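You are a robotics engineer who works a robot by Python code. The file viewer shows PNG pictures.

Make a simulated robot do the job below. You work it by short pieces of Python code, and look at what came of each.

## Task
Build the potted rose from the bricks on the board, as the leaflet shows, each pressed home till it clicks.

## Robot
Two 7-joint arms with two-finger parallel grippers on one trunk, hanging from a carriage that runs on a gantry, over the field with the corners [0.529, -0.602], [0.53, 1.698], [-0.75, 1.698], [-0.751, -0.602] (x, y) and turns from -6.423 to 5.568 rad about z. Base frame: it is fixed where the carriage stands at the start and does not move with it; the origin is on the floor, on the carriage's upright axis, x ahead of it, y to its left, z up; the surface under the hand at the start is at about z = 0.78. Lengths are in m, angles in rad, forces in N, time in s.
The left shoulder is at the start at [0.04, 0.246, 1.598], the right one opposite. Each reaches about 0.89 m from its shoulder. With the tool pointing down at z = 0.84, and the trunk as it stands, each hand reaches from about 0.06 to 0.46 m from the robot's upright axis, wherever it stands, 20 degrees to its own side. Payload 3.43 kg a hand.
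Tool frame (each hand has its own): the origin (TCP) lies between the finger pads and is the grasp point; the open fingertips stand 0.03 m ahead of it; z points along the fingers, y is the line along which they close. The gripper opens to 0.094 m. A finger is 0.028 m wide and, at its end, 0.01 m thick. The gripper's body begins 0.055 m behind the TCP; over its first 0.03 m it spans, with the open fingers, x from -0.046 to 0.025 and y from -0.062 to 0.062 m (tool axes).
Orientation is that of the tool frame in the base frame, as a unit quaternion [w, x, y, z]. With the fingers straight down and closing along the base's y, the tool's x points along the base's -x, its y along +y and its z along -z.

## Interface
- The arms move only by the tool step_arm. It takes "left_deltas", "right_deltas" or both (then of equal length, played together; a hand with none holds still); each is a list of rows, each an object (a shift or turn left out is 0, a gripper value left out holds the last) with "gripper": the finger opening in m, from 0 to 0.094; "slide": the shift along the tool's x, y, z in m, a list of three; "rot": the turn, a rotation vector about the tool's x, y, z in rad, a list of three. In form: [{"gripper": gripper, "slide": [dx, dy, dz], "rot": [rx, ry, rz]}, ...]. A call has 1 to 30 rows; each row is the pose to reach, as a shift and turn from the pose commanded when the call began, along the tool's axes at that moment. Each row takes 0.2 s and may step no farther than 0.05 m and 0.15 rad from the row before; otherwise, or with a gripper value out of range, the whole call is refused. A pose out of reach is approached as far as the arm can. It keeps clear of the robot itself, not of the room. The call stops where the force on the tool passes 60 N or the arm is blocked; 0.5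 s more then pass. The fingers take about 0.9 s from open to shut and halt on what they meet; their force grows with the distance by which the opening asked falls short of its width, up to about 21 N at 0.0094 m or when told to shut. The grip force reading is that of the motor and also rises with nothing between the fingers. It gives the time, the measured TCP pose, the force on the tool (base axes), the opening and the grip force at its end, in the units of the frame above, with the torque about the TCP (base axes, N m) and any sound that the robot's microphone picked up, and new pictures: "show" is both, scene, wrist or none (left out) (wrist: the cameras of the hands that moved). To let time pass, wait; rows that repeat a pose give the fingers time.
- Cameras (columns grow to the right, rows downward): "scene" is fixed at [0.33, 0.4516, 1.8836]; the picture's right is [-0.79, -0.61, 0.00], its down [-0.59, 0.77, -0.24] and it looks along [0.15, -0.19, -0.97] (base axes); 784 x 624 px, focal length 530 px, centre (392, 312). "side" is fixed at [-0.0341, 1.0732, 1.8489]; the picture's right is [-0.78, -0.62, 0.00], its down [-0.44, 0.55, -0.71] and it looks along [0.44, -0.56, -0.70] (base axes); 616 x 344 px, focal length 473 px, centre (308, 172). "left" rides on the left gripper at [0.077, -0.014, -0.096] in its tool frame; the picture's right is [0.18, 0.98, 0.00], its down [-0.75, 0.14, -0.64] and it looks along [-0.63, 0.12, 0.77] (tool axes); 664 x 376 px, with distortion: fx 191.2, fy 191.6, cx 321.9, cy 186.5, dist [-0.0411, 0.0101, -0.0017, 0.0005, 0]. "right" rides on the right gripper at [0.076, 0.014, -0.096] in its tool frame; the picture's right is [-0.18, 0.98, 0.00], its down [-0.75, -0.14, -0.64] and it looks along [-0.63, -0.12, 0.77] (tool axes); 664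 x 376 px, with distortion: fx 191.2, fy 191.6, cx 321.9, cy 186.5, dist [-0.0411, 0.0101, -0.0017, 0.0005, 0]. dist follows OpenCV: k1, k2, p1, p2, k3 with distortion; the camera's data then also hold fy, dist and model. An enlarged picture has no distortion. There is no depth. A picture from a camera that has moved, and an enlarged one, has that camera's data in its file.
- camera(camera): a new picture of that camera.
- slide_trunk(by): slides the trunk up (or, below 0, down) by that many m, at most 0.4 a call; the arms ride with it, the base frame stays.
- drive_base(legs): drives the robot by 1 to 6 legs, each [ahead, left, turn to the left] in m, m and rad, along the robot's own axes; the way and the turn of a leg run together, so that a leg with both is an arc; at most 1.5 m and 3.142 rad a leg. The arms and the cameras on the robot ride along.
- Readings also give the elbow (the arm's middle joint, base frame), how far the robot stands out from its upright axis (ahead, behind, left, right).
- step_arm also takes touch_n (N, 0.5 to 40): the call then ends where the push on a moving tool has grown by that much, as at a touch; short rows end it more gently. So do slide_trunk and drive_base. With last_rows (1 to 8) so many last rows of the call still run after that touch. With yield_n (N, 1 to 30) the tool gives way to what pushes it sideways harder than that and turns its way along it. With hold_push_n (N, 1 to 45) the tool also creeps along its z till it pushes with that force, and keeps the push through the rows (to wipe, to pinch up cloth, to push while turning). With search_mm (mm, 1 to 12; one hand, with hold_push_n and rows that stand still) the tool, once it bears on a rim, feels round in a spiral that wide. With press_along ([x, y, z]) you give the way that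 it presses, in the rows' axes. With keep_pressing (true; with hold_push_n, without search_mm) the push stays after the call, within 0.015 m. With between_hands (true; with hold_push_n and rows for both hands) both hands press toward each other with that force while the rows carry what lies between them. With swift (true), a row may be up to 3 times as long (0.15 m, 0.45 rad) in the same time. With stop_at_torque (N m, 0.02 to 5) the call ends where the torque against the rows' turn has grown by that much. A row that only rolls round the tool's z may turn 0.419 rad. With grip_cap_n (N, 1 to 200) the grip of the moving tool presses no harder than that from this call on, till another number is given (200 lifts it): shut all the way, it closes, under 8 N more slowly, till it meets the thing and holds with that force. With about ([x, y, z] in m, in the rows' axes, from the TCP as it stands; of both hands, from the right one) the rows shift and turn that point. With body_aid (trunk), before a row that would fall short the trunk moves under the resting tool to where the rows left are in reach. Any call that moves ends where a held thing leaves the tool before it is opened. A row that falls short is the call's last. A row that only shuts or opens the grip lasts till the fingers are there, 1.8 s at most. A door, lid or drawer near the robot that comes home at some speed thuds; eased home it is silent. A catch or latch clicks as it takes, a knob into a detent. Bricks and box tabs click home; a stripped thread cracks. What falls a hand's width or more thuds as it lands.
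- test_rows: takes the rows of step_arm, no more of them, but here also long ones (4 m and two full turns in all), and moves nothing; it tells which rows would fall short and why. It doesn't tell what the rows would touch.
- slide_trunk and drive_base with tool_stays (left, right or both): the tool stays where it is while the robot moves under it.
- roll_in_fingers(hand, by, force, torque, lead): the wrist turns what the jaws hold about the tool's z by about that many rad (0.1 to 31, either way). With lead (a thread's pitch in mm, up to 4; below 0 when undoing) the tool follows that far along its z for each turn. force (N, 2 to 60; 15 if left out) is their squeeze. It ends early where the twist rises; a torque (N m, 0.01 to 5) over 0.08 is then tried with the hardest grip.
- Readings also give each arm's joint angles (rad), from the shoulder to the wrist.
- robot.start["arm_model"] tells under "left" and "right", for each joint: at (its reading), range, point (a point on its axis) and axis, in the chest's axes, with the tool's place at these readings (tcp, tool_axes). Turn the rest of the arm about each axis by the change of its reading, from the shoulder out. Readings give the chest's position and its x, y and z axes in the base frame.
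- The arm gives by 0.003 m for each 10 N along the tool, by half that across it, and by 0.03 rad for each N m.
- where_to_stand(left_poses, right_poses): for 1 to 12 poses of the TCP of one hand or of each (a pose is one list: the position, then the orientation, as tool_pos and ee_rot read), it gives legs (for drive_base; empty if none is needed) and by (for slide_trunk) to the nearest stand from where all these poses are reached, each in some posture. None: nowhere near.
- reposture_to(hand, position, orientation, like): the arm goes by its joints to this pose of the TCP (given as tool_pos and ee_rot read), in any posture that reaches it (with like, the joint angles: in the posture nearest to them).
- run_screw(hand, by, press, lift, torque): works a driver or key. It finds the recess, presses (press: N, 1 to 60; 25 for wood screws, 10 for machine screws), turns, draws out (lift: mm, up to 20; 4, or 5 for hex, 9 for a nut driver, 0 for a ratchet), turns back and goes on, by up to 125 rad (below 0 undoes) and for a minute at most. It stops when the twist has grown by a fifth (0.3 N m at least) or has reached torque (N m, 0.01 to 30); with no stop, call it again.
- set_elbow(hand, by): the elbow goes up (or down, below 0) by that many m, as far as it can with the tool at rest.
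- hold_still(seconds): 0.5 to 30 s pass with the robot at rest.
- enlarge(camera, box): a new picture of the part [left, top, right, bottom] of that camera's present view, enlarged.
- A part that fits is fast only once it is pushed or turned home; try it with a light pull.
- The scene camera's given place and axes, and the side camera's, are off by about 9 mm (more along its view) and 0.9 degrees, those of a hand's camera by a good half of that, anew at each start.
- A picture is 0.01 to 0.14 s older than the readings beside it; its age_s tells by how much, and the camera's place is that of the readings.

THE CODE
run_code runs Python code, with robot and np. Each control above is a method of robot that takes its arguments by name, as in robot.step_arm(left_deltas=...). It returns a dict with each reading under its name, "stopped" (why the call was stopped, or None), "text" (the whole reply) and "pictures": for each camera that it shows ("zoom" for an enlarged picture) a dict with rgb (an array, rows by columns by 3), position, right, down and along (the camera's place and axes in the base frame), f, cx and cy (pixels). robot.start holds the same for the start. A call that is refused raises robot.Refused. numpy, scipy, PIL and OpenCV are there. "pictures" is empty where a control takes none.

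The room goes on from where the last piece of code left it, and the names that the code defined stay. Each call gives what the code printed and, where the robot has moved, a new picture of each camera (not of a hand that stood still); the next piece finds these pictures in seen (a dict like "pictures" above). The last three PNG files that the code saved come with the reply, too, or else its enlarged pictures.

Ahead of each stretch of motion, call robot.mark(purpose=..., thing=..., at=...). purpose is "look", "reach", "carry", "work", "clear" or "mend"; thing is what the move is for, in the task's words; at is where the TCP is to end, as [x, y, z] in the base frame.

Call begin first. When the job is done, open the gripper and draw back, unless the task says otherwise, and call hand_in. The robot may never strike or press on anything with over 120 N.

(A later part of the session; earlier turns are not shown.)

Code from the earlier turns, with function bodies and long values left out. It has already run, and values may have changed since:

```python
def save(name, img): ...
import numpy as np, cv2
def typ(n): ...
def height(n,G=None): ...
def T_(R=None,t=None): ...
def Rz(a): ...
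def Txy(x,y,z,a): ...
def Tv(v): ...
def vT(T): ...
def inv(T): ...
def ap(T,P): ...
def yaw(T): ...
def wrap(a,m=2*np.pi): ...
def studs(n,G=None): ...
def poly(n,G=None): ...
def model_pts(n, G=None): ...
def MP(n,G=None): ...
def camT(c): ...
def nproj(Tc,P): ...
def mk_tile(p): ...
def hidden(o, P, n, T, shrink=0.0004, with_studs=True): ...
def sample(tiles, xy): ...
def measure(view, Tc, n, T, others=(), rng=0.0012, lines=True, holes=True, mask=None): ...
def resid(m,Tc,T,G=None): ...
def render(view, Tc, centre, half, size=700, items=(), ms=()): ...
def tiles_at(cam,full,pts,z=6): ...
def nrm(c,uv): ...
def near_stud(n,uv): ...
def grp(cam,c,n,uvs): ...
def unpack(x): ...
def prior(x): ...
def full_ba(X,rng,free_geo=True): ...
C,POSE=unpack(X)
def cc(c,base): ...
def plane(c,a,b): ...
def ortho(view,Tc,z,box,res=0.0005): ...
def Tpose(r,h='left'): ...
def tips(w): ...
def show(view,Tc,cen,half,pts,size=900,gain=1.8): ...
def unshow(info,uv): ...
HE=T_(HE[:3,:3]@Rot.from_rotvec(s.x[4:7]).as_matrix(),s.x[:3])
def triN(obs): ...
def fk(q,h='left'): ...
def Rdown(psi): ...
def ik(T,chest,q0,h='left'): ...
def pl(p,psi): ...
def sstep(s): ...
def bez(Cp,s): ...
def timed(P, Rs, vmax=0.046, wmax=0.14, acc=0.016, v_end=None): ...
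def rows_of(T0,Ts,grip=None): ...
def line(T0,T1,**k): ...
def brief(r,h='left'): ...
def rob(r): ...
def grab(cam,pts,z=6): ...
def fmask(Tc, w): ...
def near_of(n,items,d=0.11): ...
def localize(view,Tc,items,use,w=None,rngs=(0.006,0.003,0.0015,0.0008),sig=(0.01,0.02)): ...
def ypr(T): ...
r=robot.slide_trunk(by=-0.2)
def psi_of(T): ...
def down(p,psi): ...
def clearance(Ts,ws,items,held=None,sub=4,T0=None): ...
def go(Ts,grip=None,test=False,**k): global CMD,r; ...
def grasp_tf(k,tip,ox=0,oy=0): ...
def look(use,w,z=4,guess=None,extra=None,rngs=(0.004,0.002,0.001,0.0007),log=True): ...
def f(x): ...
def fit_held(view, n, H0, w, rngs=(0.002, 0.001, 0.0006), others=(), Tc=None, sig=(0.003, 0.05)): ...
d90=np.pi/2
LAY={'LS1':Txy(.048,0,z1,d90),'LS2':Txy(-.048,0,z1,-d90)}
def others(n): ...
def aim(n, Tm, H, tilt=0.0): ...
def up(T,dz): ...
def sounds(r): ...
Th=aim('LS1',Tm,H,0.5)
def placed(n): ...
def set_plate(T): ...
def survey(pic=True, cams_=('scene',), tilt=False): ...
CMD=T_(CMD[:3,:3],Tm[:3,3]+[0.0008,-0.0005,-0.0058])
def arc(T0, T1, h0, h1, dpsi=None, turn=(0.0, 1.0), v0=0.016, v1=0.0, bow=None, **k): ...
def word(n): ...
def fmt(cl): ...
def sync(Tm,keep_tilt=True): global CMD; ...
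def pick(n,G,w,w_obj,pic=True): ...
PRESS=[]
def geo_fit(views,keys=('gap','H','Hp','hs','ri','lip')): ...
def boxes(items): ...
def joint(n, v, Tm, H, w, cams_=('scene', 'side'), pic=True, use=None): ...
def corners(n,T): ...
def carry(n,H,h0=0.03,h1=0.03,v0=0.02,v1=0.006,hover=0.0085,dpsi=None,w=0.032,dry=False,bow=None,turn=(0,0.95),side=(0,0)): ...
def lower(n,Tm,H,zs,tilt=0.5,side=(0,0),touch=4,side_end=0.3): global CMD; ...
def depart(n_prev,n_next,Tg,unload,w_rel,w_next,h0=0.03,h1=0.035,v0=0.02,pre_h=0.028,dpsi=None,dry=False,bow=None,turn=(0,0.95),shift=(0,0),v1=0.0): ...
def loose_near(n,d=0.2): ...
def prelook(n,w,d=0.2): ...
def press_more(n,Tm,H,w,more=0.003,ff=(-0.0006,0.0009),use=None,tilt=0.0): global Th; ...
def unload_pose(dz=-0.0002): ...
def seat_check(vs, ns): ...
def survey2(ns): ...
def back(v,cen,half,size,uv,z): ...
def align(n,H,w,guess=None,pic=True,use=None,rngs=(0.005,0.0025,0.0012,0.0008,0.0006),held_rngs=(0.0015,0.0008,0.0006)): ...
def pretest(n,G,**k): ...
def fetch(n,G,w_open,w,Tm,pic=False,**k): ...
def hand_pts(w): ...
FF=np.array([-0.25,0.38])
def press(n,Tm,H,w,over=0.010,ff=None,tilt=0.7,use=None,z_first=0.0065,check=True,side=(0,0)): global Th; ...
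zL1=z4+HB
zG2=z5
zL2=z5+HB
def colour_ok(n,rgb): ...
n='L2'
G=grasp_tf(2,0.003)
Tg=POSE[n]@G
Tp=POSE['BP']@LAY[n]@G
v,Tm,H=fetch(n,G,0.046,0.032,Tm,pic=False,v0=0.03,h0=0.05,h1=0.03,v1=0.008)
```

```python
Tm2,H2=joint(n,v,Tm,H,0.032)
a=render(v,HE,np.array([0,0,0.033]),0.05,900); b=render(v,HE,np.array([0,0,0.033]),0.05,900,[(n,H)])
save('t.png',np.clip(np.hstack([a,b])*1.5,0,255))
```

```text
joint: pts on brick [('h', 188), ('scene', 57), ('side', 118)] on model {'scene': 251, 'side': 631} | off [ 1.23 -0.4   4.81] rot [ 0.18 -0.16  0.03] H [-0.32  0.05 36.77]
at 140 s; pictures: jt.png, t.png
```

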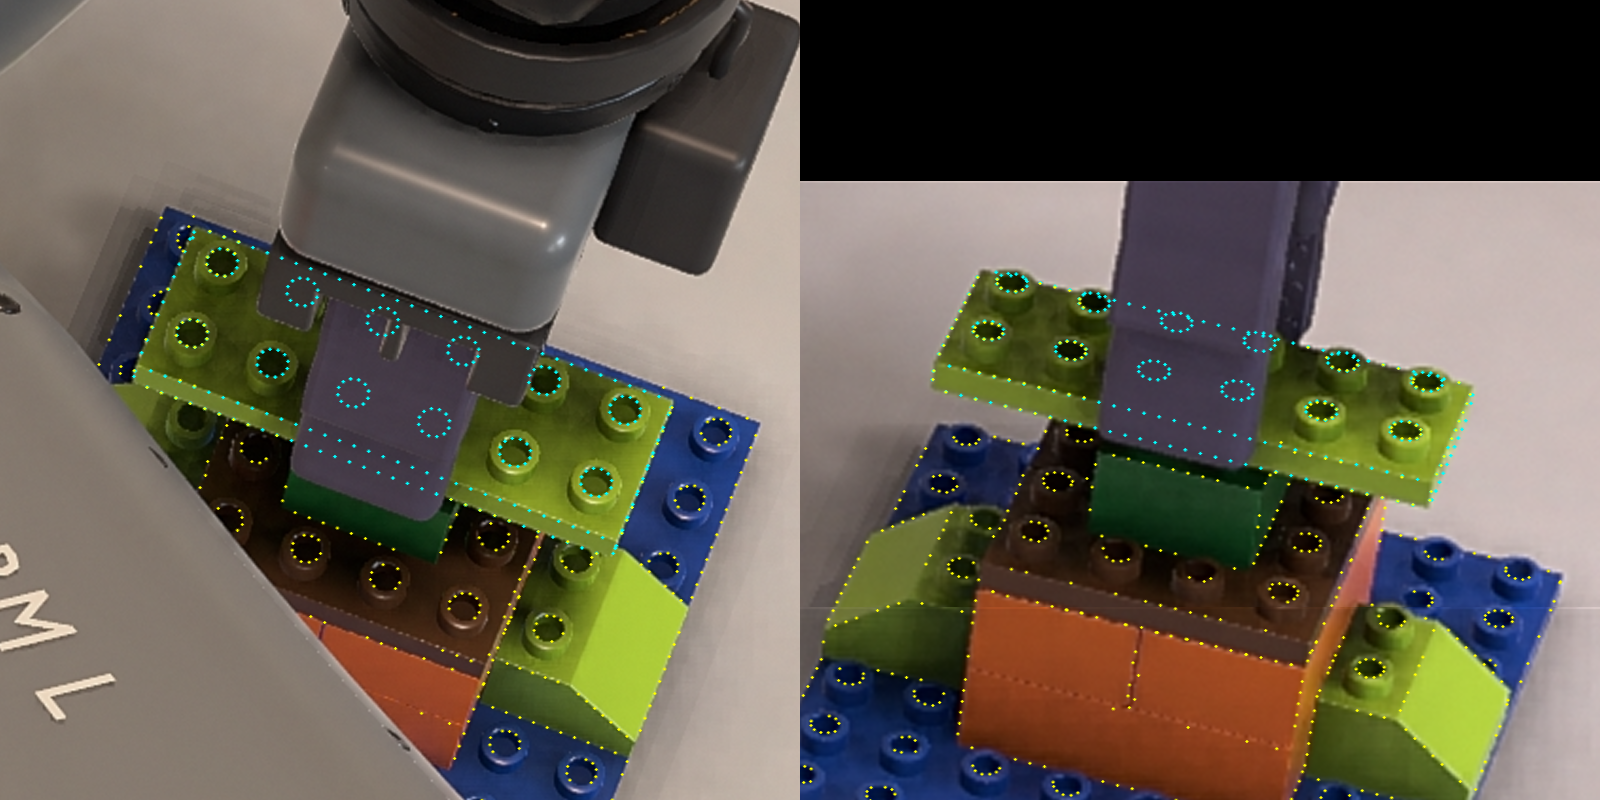

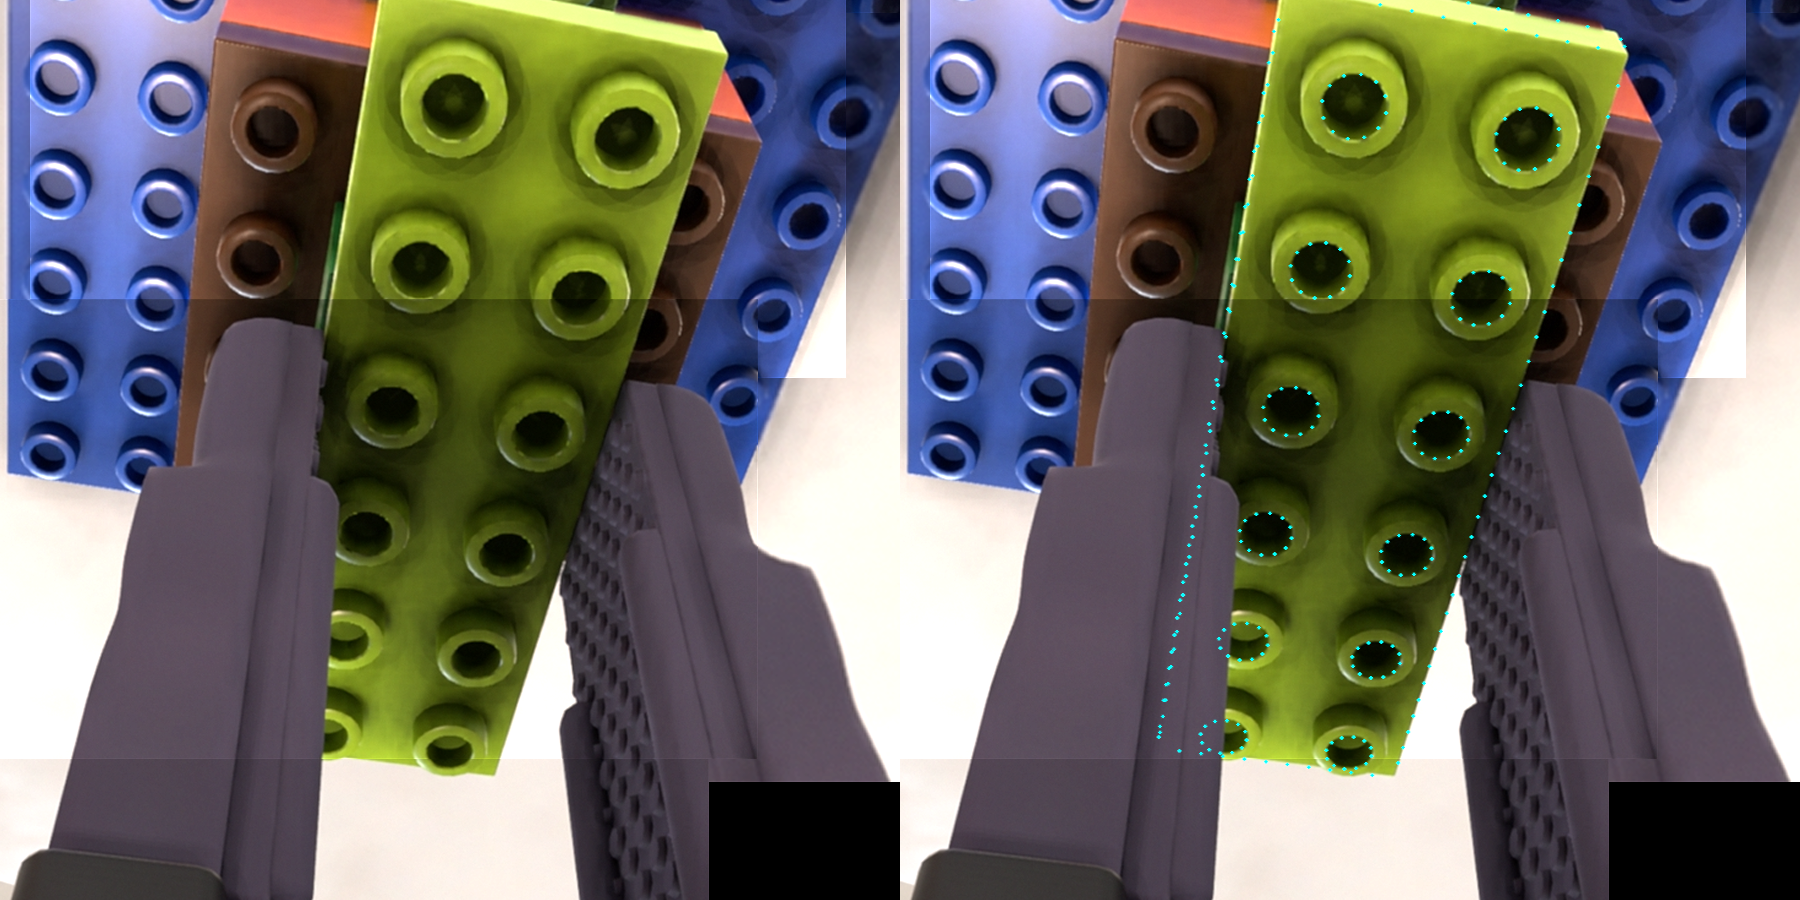

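```python
def press(n,Tm,H,w,over=0.010,ff=None,tilt=0.7,use=None,z_first=0.0065,check=True,side=(0,0)):
    global Th
    ff=FF*over if ff is None else np.array(ff); sd=(POSE['BP'][:3,:3]@np.r_[side,0])[:2]
    Th=aim(n,Tm,H,tilt); z0=CMD[2,3]-Th[2,3]; zf=max(min(z_first,z0),0.0053)
    zs=[zf]+([zf-0.001,0.0055] if zf>0.007 else [max(zf-0.0008,0.0051)])+[0.003,0.0]+list(-np.linspace(0,over,int(np.ceil(over/0.0035))+1)[1:])
    Ts=[T_(t=np.r_[ff*max(0,(0.0015-z))/(0.0015+over)+sd*(z>0.006),z])@Th for z in zs]
    robot.mark(purpose="work",thing=word(n),at=Th[:3,3].tolist())
    go(Ts+[Ts[-1]]*2); print(sounds(r),'mean F',r.get('left_mean force'))
    PRESS.append(dict(n=n,Th=Th.copy(),cmd=CMD.copy(),F=r.get('left_mean force'),q=r['left_joint angles'],Tm0=Tm.copy(),plate0=POSE['BP'].copy(),click='click' in r['text']))
    if check: return align(n,H,w,guess=up(POSE['BP']@LAY[n]@inv(H),0.0005 if 'click' in r['text'] else 0.002),use=use,rngs=(0.004,0.002,0.001,0.0006),held_rngs=(0.003,0.0015,0.0008,0.0006))
v,Tm,H=press(n,Tm2,H2,0.032,over=0.009,tilt=0.3)
```

```text
t 142.1 stop: None pos [0.5458, -0.1043, 0.8847] ypr [-1.639e+02  7.000e-02  3.600e-01] F [0.7, -2.2, 20.2] M [0.07, 0.0, -0.01] w 0.0307 gF 21.2 q [1.161, 0.093, -1.78, 1.211, -1.19, -0.298, 0.25]
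['heard: click'] mean F [1.39, -1.65, 20.32]
align: fits 0.047/0.037 mm n=374/182 | brick off A,B,z mm [0.03 0.12 0.13] rot(A,B,z) deg [-0.14 -0.18 -0.08] | tool-CMD [ 3.19 -3.33  8.73] [0.01 0.19 0.2 ] | H [-0.28  0.08 35.92]
at 142 s; pictures: scene, left, side, al.png
```

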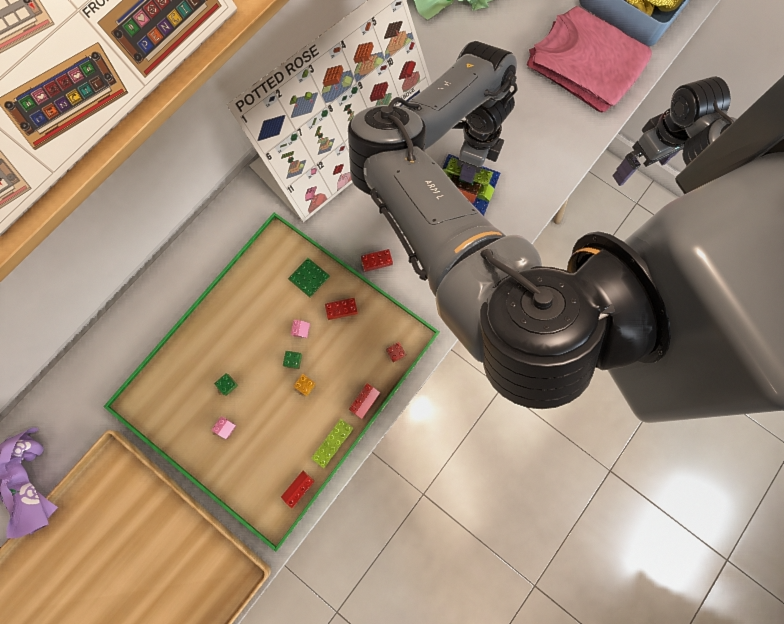

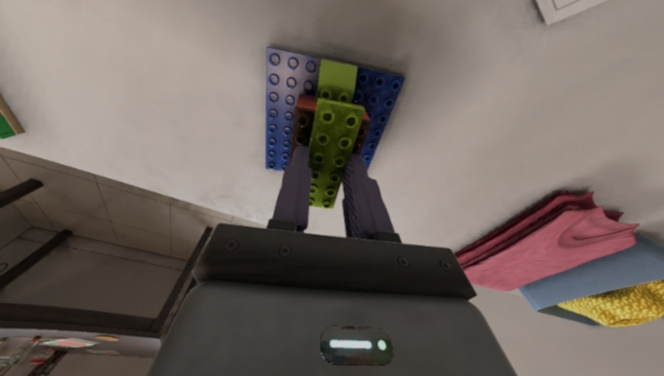

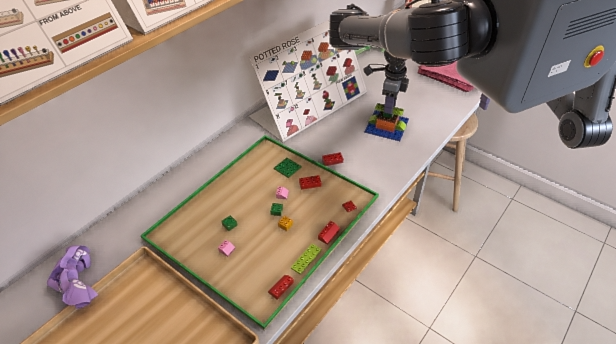

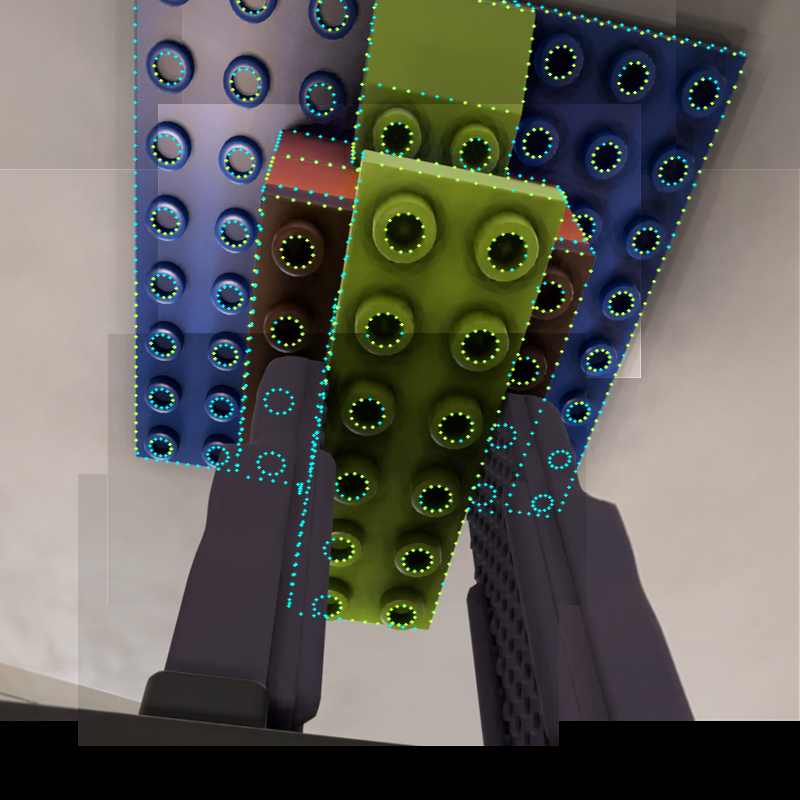

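```python
placed('L2')
FF=np.array([-0.23,0.35])
LAY['G2']=Txy(0,0,zG2,np.pi)
n='G2'; G=grasp_tf(1,0.009); Tg=POSE[n]@G; Tp=POSE['BP']@LAY[n]@G; print(ypr(Tg),ypr(Tp),fmt(clearance([Tp],[0.032],others(n),T0=up(Tp,0.03))))
depart('L2',n,Tg,unload_pose(-0.0006),0.046,0.046,pre_h=0.028,h1=0.05,v0=0.014,h0=0.025)
survey2(['L2'])
v,Tm=prelook(n,0.046,d=0.27)
```

```text
[-98.95353805   0.           0.        ] [-73.88695823   0.           0.        ] L2:2.8@1 G3:9.8@1 BR1:28.4@1 BR2:28.4@1
18 rows; top z 0.913 turn 65 L2:6.6@1 G3:9.1@1 G2:15.5@18 BR2:21.0@1 | at grasp P2:31.5@1 G1:94.7@1 Y:96.4@1 rim1:115.7@1
t 142.8 stop: None pos [0.5452, -0.1034, 0.8841] ypr [-1.6402e+02  2.0000e-02 -1.1000e-01] F [0.6, -0.1, 0.6] M [-0.05, 0.01, 0.0] w 0.0454 gF 0.1 q [1.162, 0.089, -1.78, 1.204, -1.194, -0.293, 0.246]
[]
t 146.8 stop: None pos [0.6627, 0.5561, 0.8536] ypr [-9.892e+01 -9.000e-02 -7.000e-02] F [0.3, 0.2, 0.4] M [-0.01, -0.03, -0.01] w 0.0454 gF 0.1 q [0.927, 1.396, -1.848, 1.285, -0.66, 0.126, 0.243]
[] elbow [0.4801, 0.5605, 1.339]
survey: fit 0.070 n=874; plate moved mm [-0.03 -0.15] deg 0.02 now [ 0.5469 -0.1009] 16.13
  seat L2 [('scene', 233), ('side', 172)] [ 0.01 -0.18 -0.04] [-0.75 -0.06 -0.06]
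look: med 0.057 mm, 4 bricks tool [0.6629 0.5602 0.8557] [-99.1   -0.13  -0.16] minus CMD mm [0.7  0.32 0.11] yaw -0.14 minus read [0.2 4.1 2.1]
at 147 s; pictures: scene, left, side, sv.png, t.png
```

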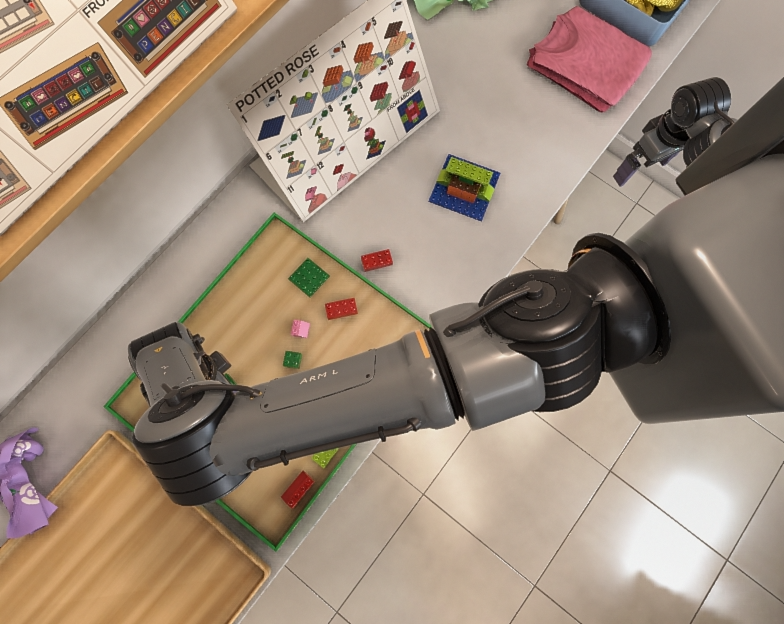

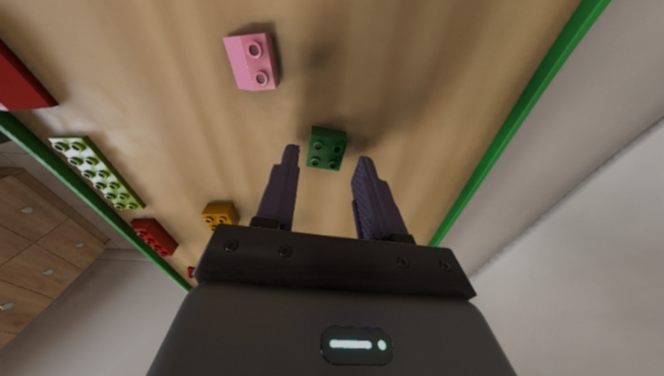

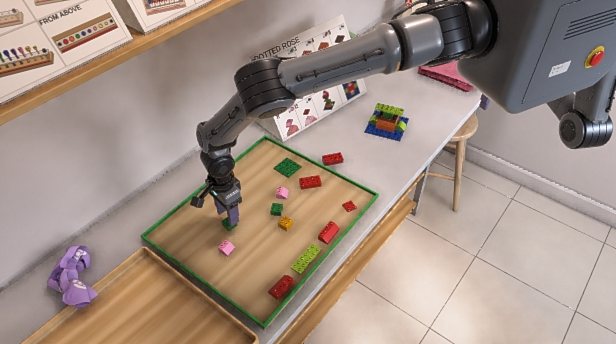

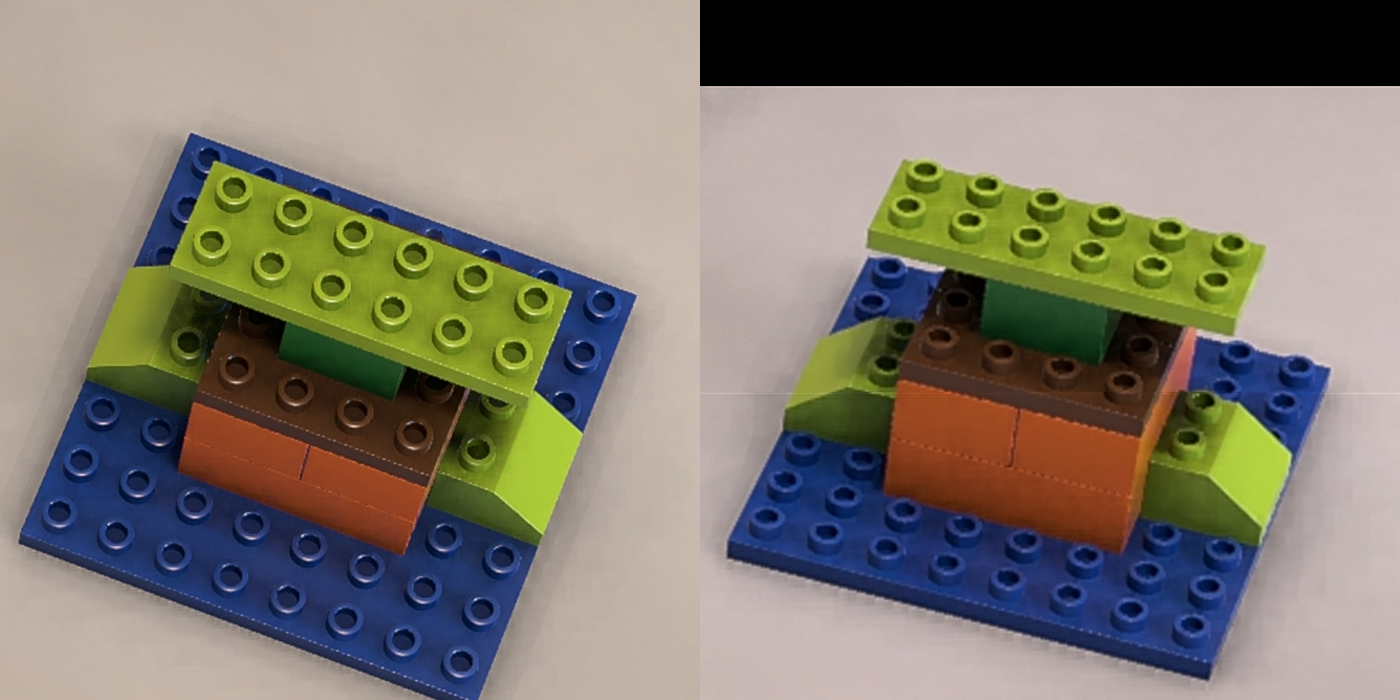

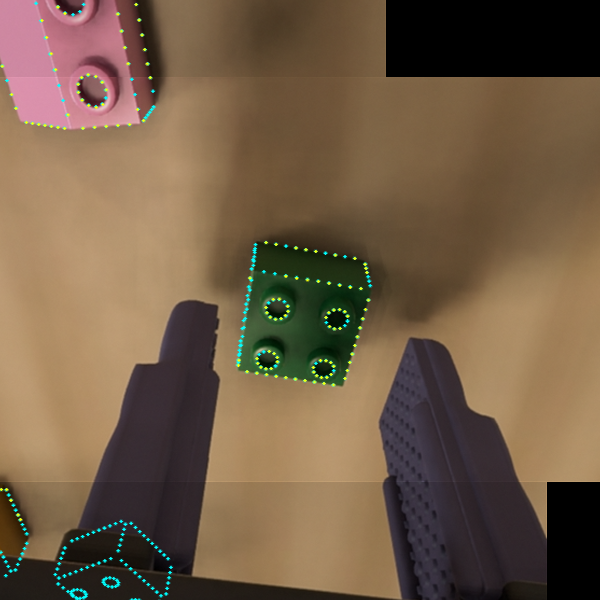

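```python
v,Tm,H=fetch(n,G,0.046,0.032,Tm,pic=False,v0=0.028,h0=0.05,h1=0.03,v1=0.008,hover=0.0095)
```

```text
down P2:31.5@4 G1:94.7@4 Y:96.4@4 rim1:115.7@4
t 148.9 stop: None pos [0.6618, 0.5571, 0.8242] ypr [-9.892e+01 -9.000e-02 -7.000e-02] F [0.3, -0.8, 0.4] M [-0.03, 0.02, 0.02] w 0.0304 gF 20.7 q [0.864, 1.326, -1.859, 1.199, -0.593, 0.152, 0.26]
[] [-0.06, -0.05, -0.2]
held fit 0.035 n=69 shift [-0.91  0.48  0.26] deg [-0.84 -0.11 -0.12]
19 rows; top z 0.927 turn 25 L2:4.9@19 G3:11.4@19 BR2:30.4@19 BR1:30.5@19
t 153.0 stop: None pos [0.547, -0.1061, 0.9045] ypr [-7.399e+01  7.000e-02  9.000e-02] F [-0.7, 0.4, -0.2] M [0.0, 0.0, -0.01] w 0.0304 gF 20.6 q [1.189, 0.099, -1.759, 1.243, -1.234, -0.288, 1.845]
[]
align: fits 0.055/0.048 mm n=431/70 | brick off A,B,z mm [ 0.3  -0.46  9.75] rot(A,B,z) deg [ 0.2  -0.22 -0.05] | tool-CMD [ 0.88 -0.6  -0.23] [-0.06  0.08 -0.03] | H [-0.6   0.12 38.78]
at 153 s; pictures: scene, left, side, al.png
```

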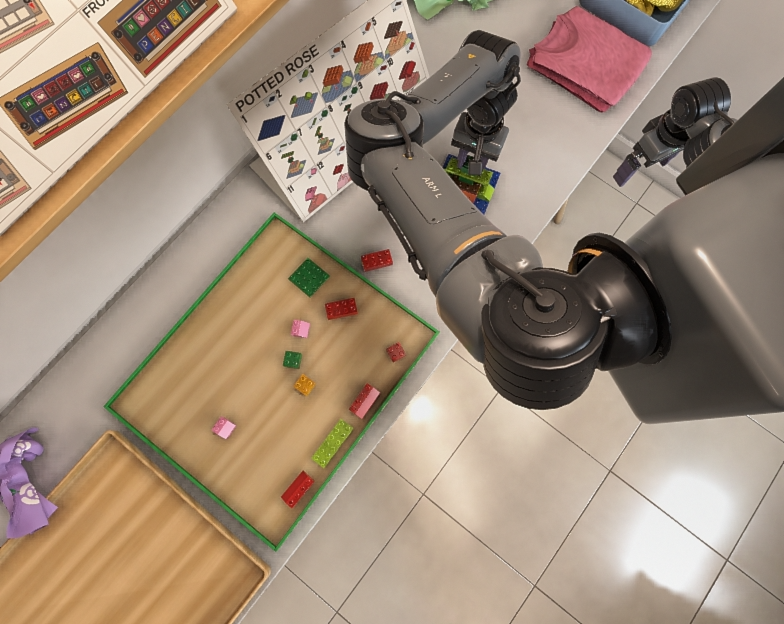

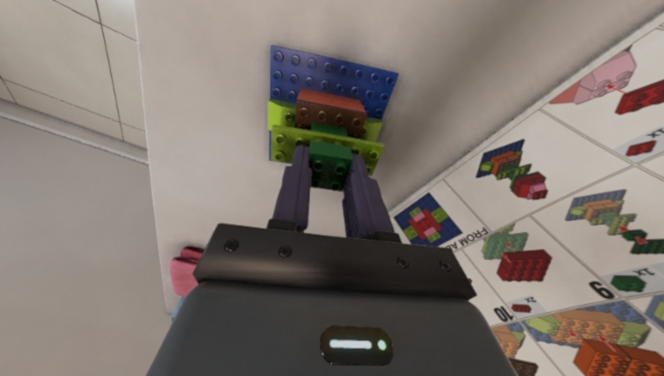

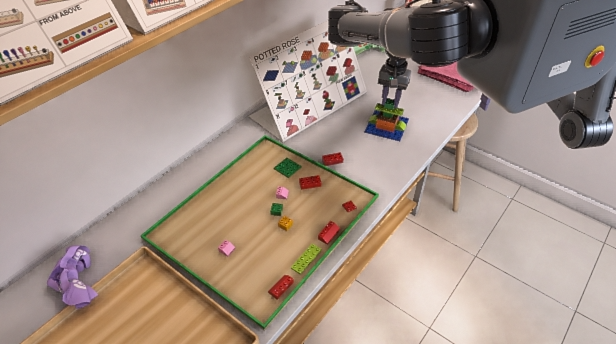

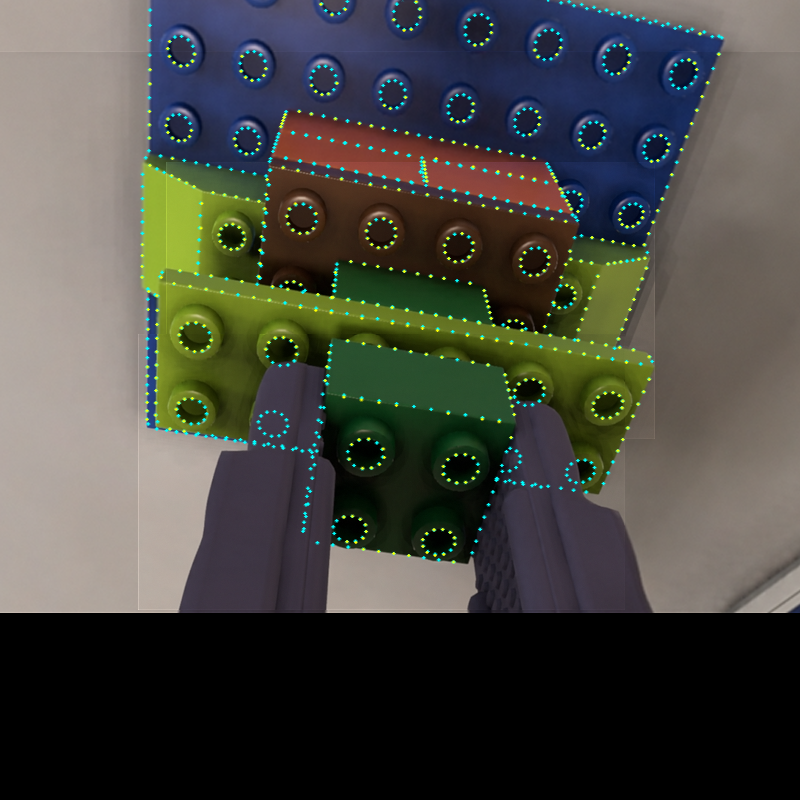

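```python
v,Tm,H=press(n,Tm,H,0.032,over=0.009,tilt=0.3)
```

```text
t 154.9 stop: None pos [0.546, -0.104, 0.8947] ypr [-7.39e+01 -9.00e-02  7.00e-02] F [-1.3, 1.2, 21.8] M [0.12, 0.09, 0.01] w 0.0304 gF 21.0 q [1.171, 0.098, -1.766, 1.229, -1.213, -0.298, 1.831]
['heard: click'] mean F [-0.13, 0.73, 21.65]
align: fits 0.057/0.044 mm n=425/71 | brick off A,B,z mm [ 0.09 -0.18 -0.3 ] rot(A,B,z) deg [-0.17 -0.17 -0.08] | tool-CMD [ 2.88 -3.62  8.72] [-0.11 -0.09  0.03] | H [-0.81  0.2  39.04]
at 155 s; pictures: scene, left, side, al.png
```

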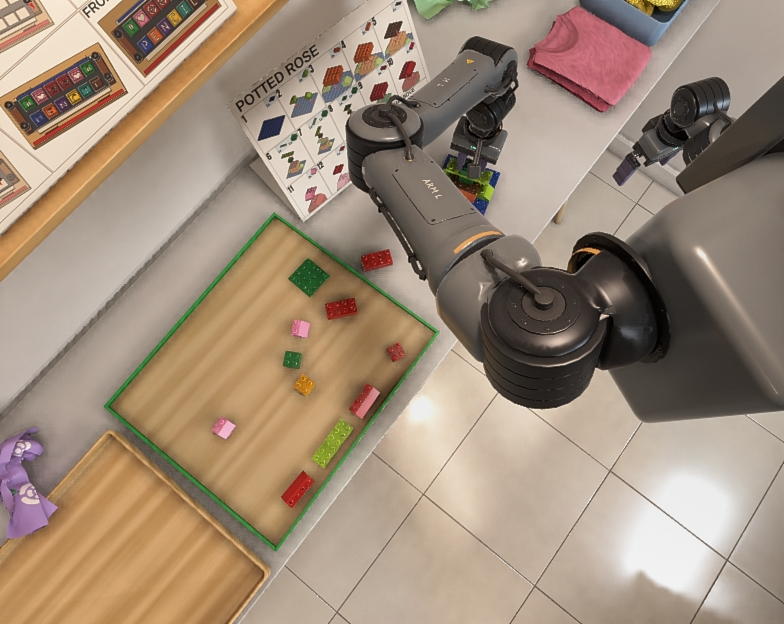

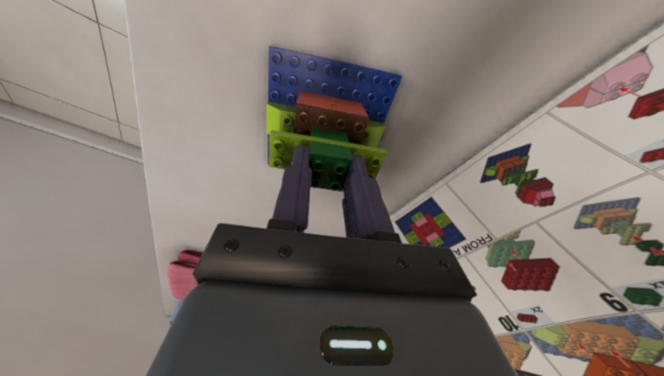

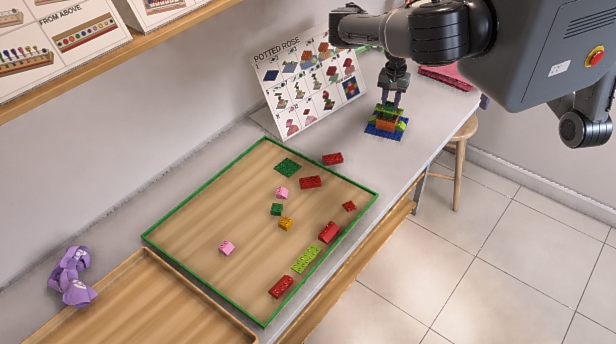

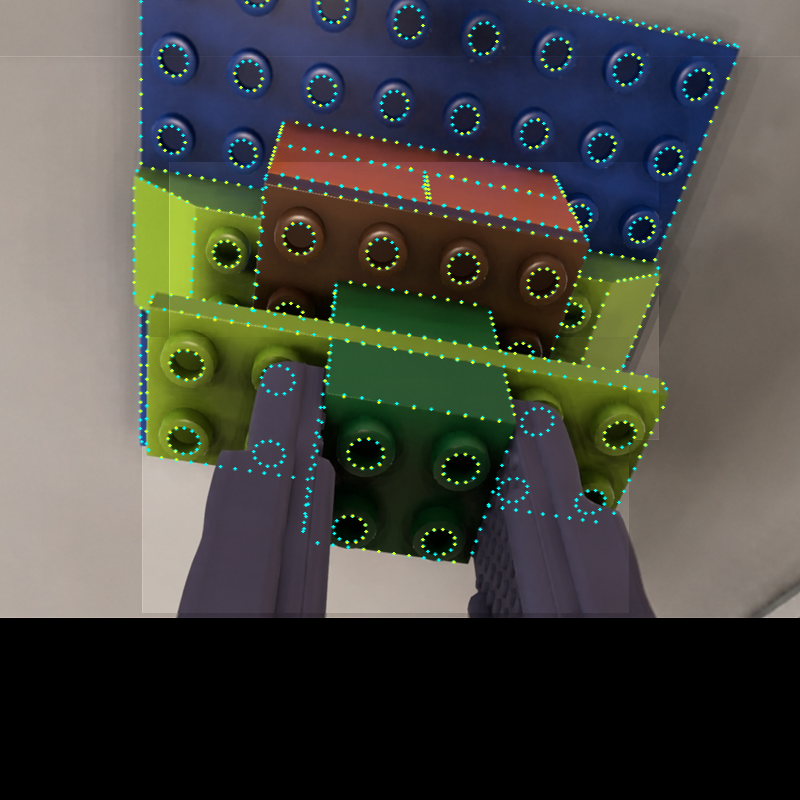

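```python
placed('G2')
LAY['L1']=Txy(0,0,zL2,d90)
n='L1'; G=grasp_tf(2,0.0022); Tg=POSE[n]@G; Tp=POSE['BP']@LAY[n]@G; print(ypr(Tg),ypr(Tp),fmt(clearance([Tp],[0.032],others(n),T0=up(Tp,0.03))))
depart('G2',n,Tg,unload_pose(),0.046,0.0415,pre_h=0.026,h1=0.06,v0=0.022,h0=0.022)
survey2(['G2'])
v,Tm=prelook(n,0.042,d=0.27)
```

```text
[-88.03483462   0.           0.        ] [-73.86978365   0.           0.        ] G2:0.4@1 L2:15.2@1 G3:21.9@1 BR1:40.8@1
18 rows; top z 0.927 turn -14 L2:4.9@1 G2:6.3@1 G3:14.8@1 rim3:14.8@18 | at grasp rim3:4.0@1 RS1:57.3@1 RS2:61.0@1 Y:66.4@1
t 155.8 stop: None pos [0.5461, -0.104, 0.8949] ypr [-7.39e+01 -9.00e-02  7.00e-02] F [-0.5, 0.0, 0.3] M [0.03, -0.01, -0.03] w 0.0457 gF 0.1 q [1.173, 0.098, -1.765, 1.227, -1.215, -0.298, 1.829]
[]
t 159.8 stop: None pos [0.4206, 0.5111, 0.8441] ypr [-8.773e+01 -4.900e-01 -1.000e-02] F [-0.3, -0.5, -0.1] M [-0.05, -0.01, 0.03] w 0.0413 gF 0.0 q [0.808, 1.641, -2.22, 1.932, -0.166, -0.304, 0.482]
[] elbow [0.4083, 0.6016, 1.3829]
survey: fit 0.073 n=863; plate moved mm [0.03 0.54] deg -0.02 now [ 0.5469 -0.1004] 16.11
  seat G2 [('scene', 84), ('side', 77)] [ 0.17 -0.09  0.06] [-0.41 -0.55  0.04]
look: med 0.066 mm, 5 bricks tool [0.4204 0.5158 0.8465] [-87.83  -0.28  -0.1 ] minus CMD mm [-0.33  0.11 -0.31] yaw 0.21 minus read [-0.2  4.7  2.4]
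at 160 s; pictures: scene, left, side, sv.png, t.png
```

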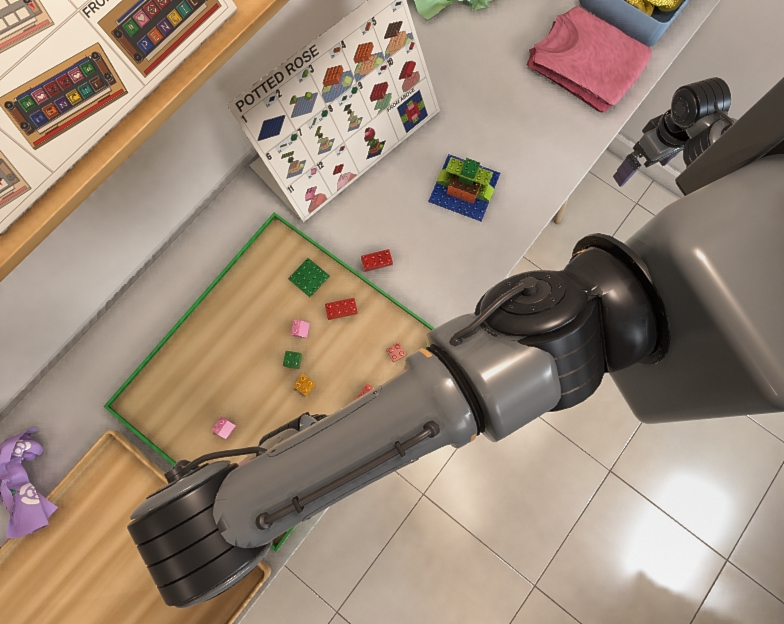

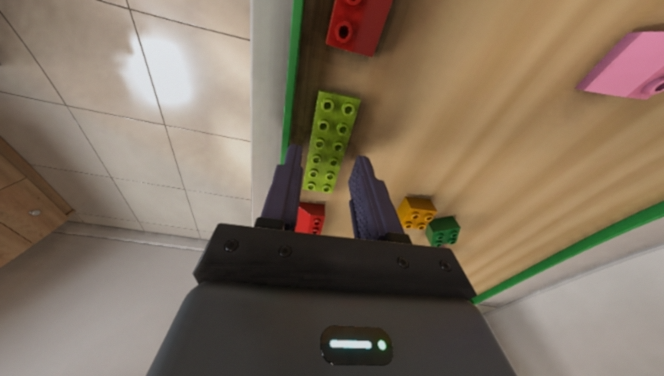

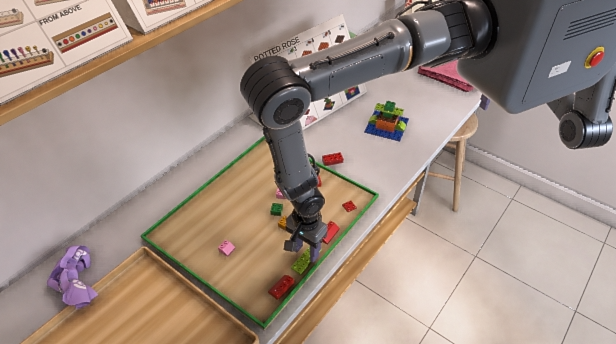

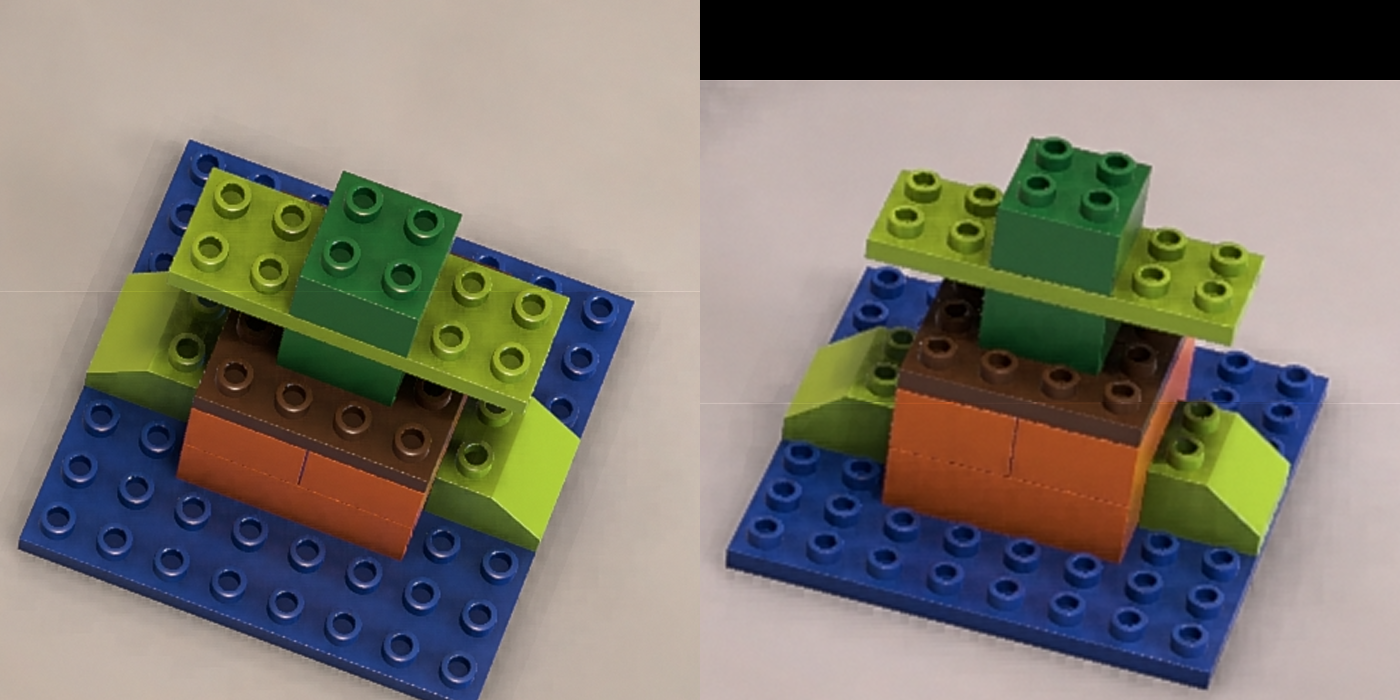

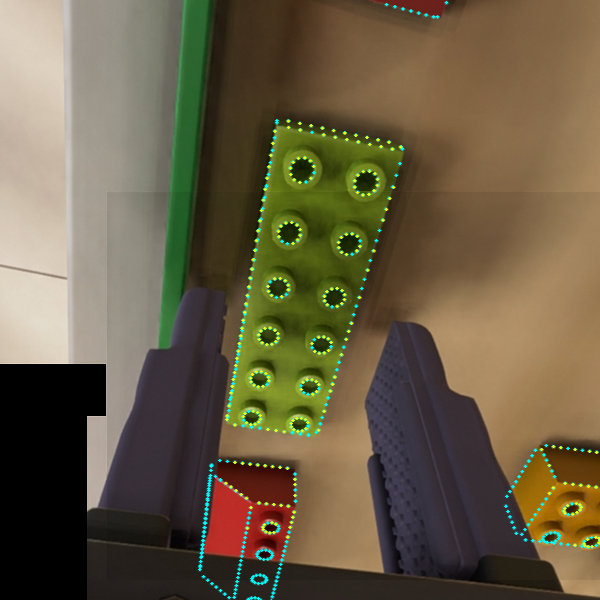

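```python
pr=np.array([back(v,POSE[n][:3,3],0.09,600,uv,0.7886) for uv in [(189,270),(213,5)]]); print(pr.round(4))
assert POSE[n][0,3]-pr[0,0]>0.021+0.010+0.002
sync(Tm); pretest(n,G,v0=0.03,h0=0.06,h1=0.03,v1=0.008)
H=pick(n,G,0.0415,0.032,pic=False)
def held_now(n,H,w):
    vv=grab('left',corners(n,CMD@H),6); H2,m,e=fit_held(vv,n,H,w,rngs=(0.003,0.0015,0.0008,0.0006))
    print('held now fit %.3f n=%d'%(e,len(m['idx'])),(H2[:3,3]*1e3).round(2),np.degrees(vT(H2@inv(H))[3:]).round(2)); save('held.png',render(vv,HE,H2[:3,3],0.06,600,[(n,H2)],[m])); return H2
robot.mark(purpose="carry",thing=word(n),at=(POSE['BP']@LAY[n]@G)[:3,3].tolist())
go(line(CMD,up(CMD,0.015),acc=0.01)); print(sounds(r))
H=held_now(n,H,0.032)
```

```text
[[0.3872 0.5179 0.7886]
 [0.385  0.5819 0.7886]]
down rim3:4.0@4 RS1:57.3@4 RS2:60.9@2 Y:66.4@4
t 161.6 stop: None pos [0.4206, 0.5104, 0.819] ypr [-88.22  -0.16  -0.  ] F [0.5, -0.2, 0.2] M [0.03, -0.02, -0.02] w 0.0313 gF 21.5 q [0.773, 1.545, -2.244, 1.855, -0.101, -0.298, 0.511]
[] [-0.11, -0.23, 0.23]
held fit 0.040 n=185 shift [ 0.57  0.12 -0.34] deg [-0.28  0.29  0.  ]
t 162.5 stop: None pos [0.4192, 0.511, 0.8341] ypr [-88.22  -0.16  -0.  ] F [0.3, -0.4, -0.3] M [-0.01, -0.03, -0.02] w 0.0309 gF 21.3 q [0.785, 1.602, -2.222, 1.904, -0.138, -0.305, 0.489]
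[]
held now fit 0.044 n=183 [ 0.57  0.07 31.79] [ 0.03 -0.12  0.03]
at 163 s; pictures: scene, left, side, held.png
```

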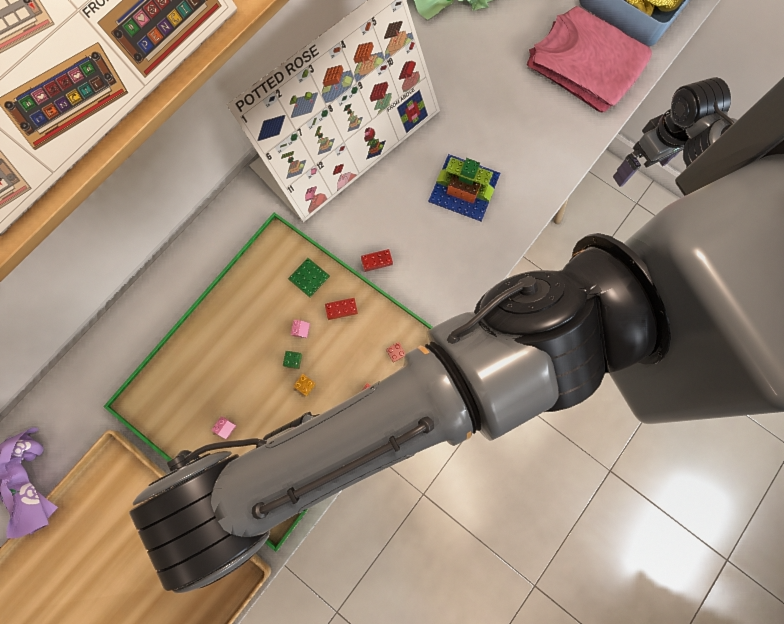

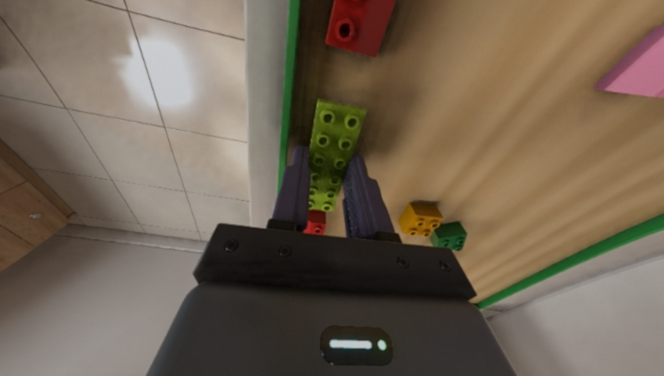

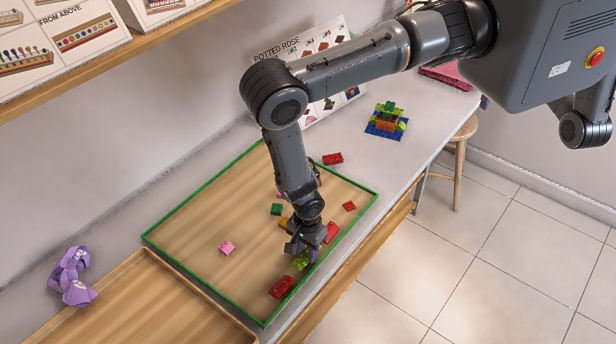

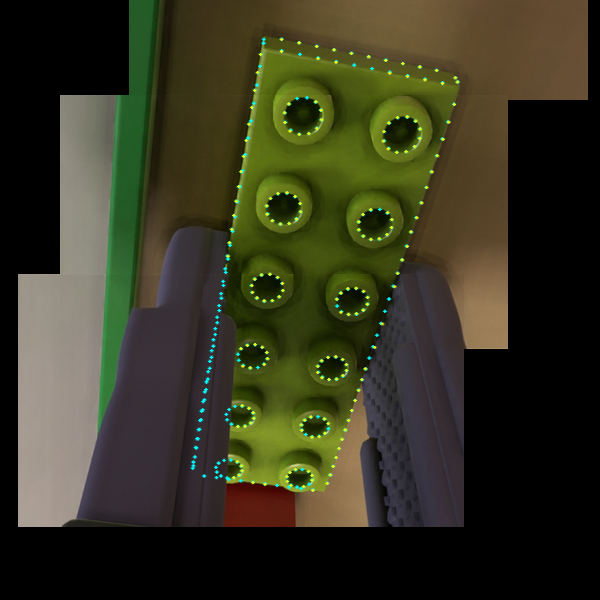

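```python
carry(n,H,w=0.032,v0=0.018,h0=0.06,h1=0.03,v1=0.008,hover=0.0105)
v,Tm,H=align(n,H,0.032,held_rngs=(0.003,0.0015,0.0008,0.0006))
```

```text
18 rows; top z 0.939 turn 14 G2:6.0@18 rim3:11.0@1 RS1:23.5@1 L2:25.2@18
t 166.5 stop: None pos [0.5457, -0.106, 0.9156] ypr [-7.374e+01  7.000e-02  9.000e-02] F [-1.2, -0.1, 0.1] M [0.02, -0.02, -0.03] w 0.0309 gF 21.1 q [1.244, 0.099, -1.808, 1.29, -1.223, -0.239, 1.906]
[]
align: fits 0.054/0.032 mm n=438/176 | brick off A,B,z mm [-1.22 -0.06 10.31] rot(A,B,z) deg [0.29 0.05 0.08] | tool-CMD [-1.09 -0.45 -0.18] [ 0.05  0.08 -0.09] | H [ 0.6   0.07 31.8 ]
at 167 s; pictures: scene, left, side, al.png
```

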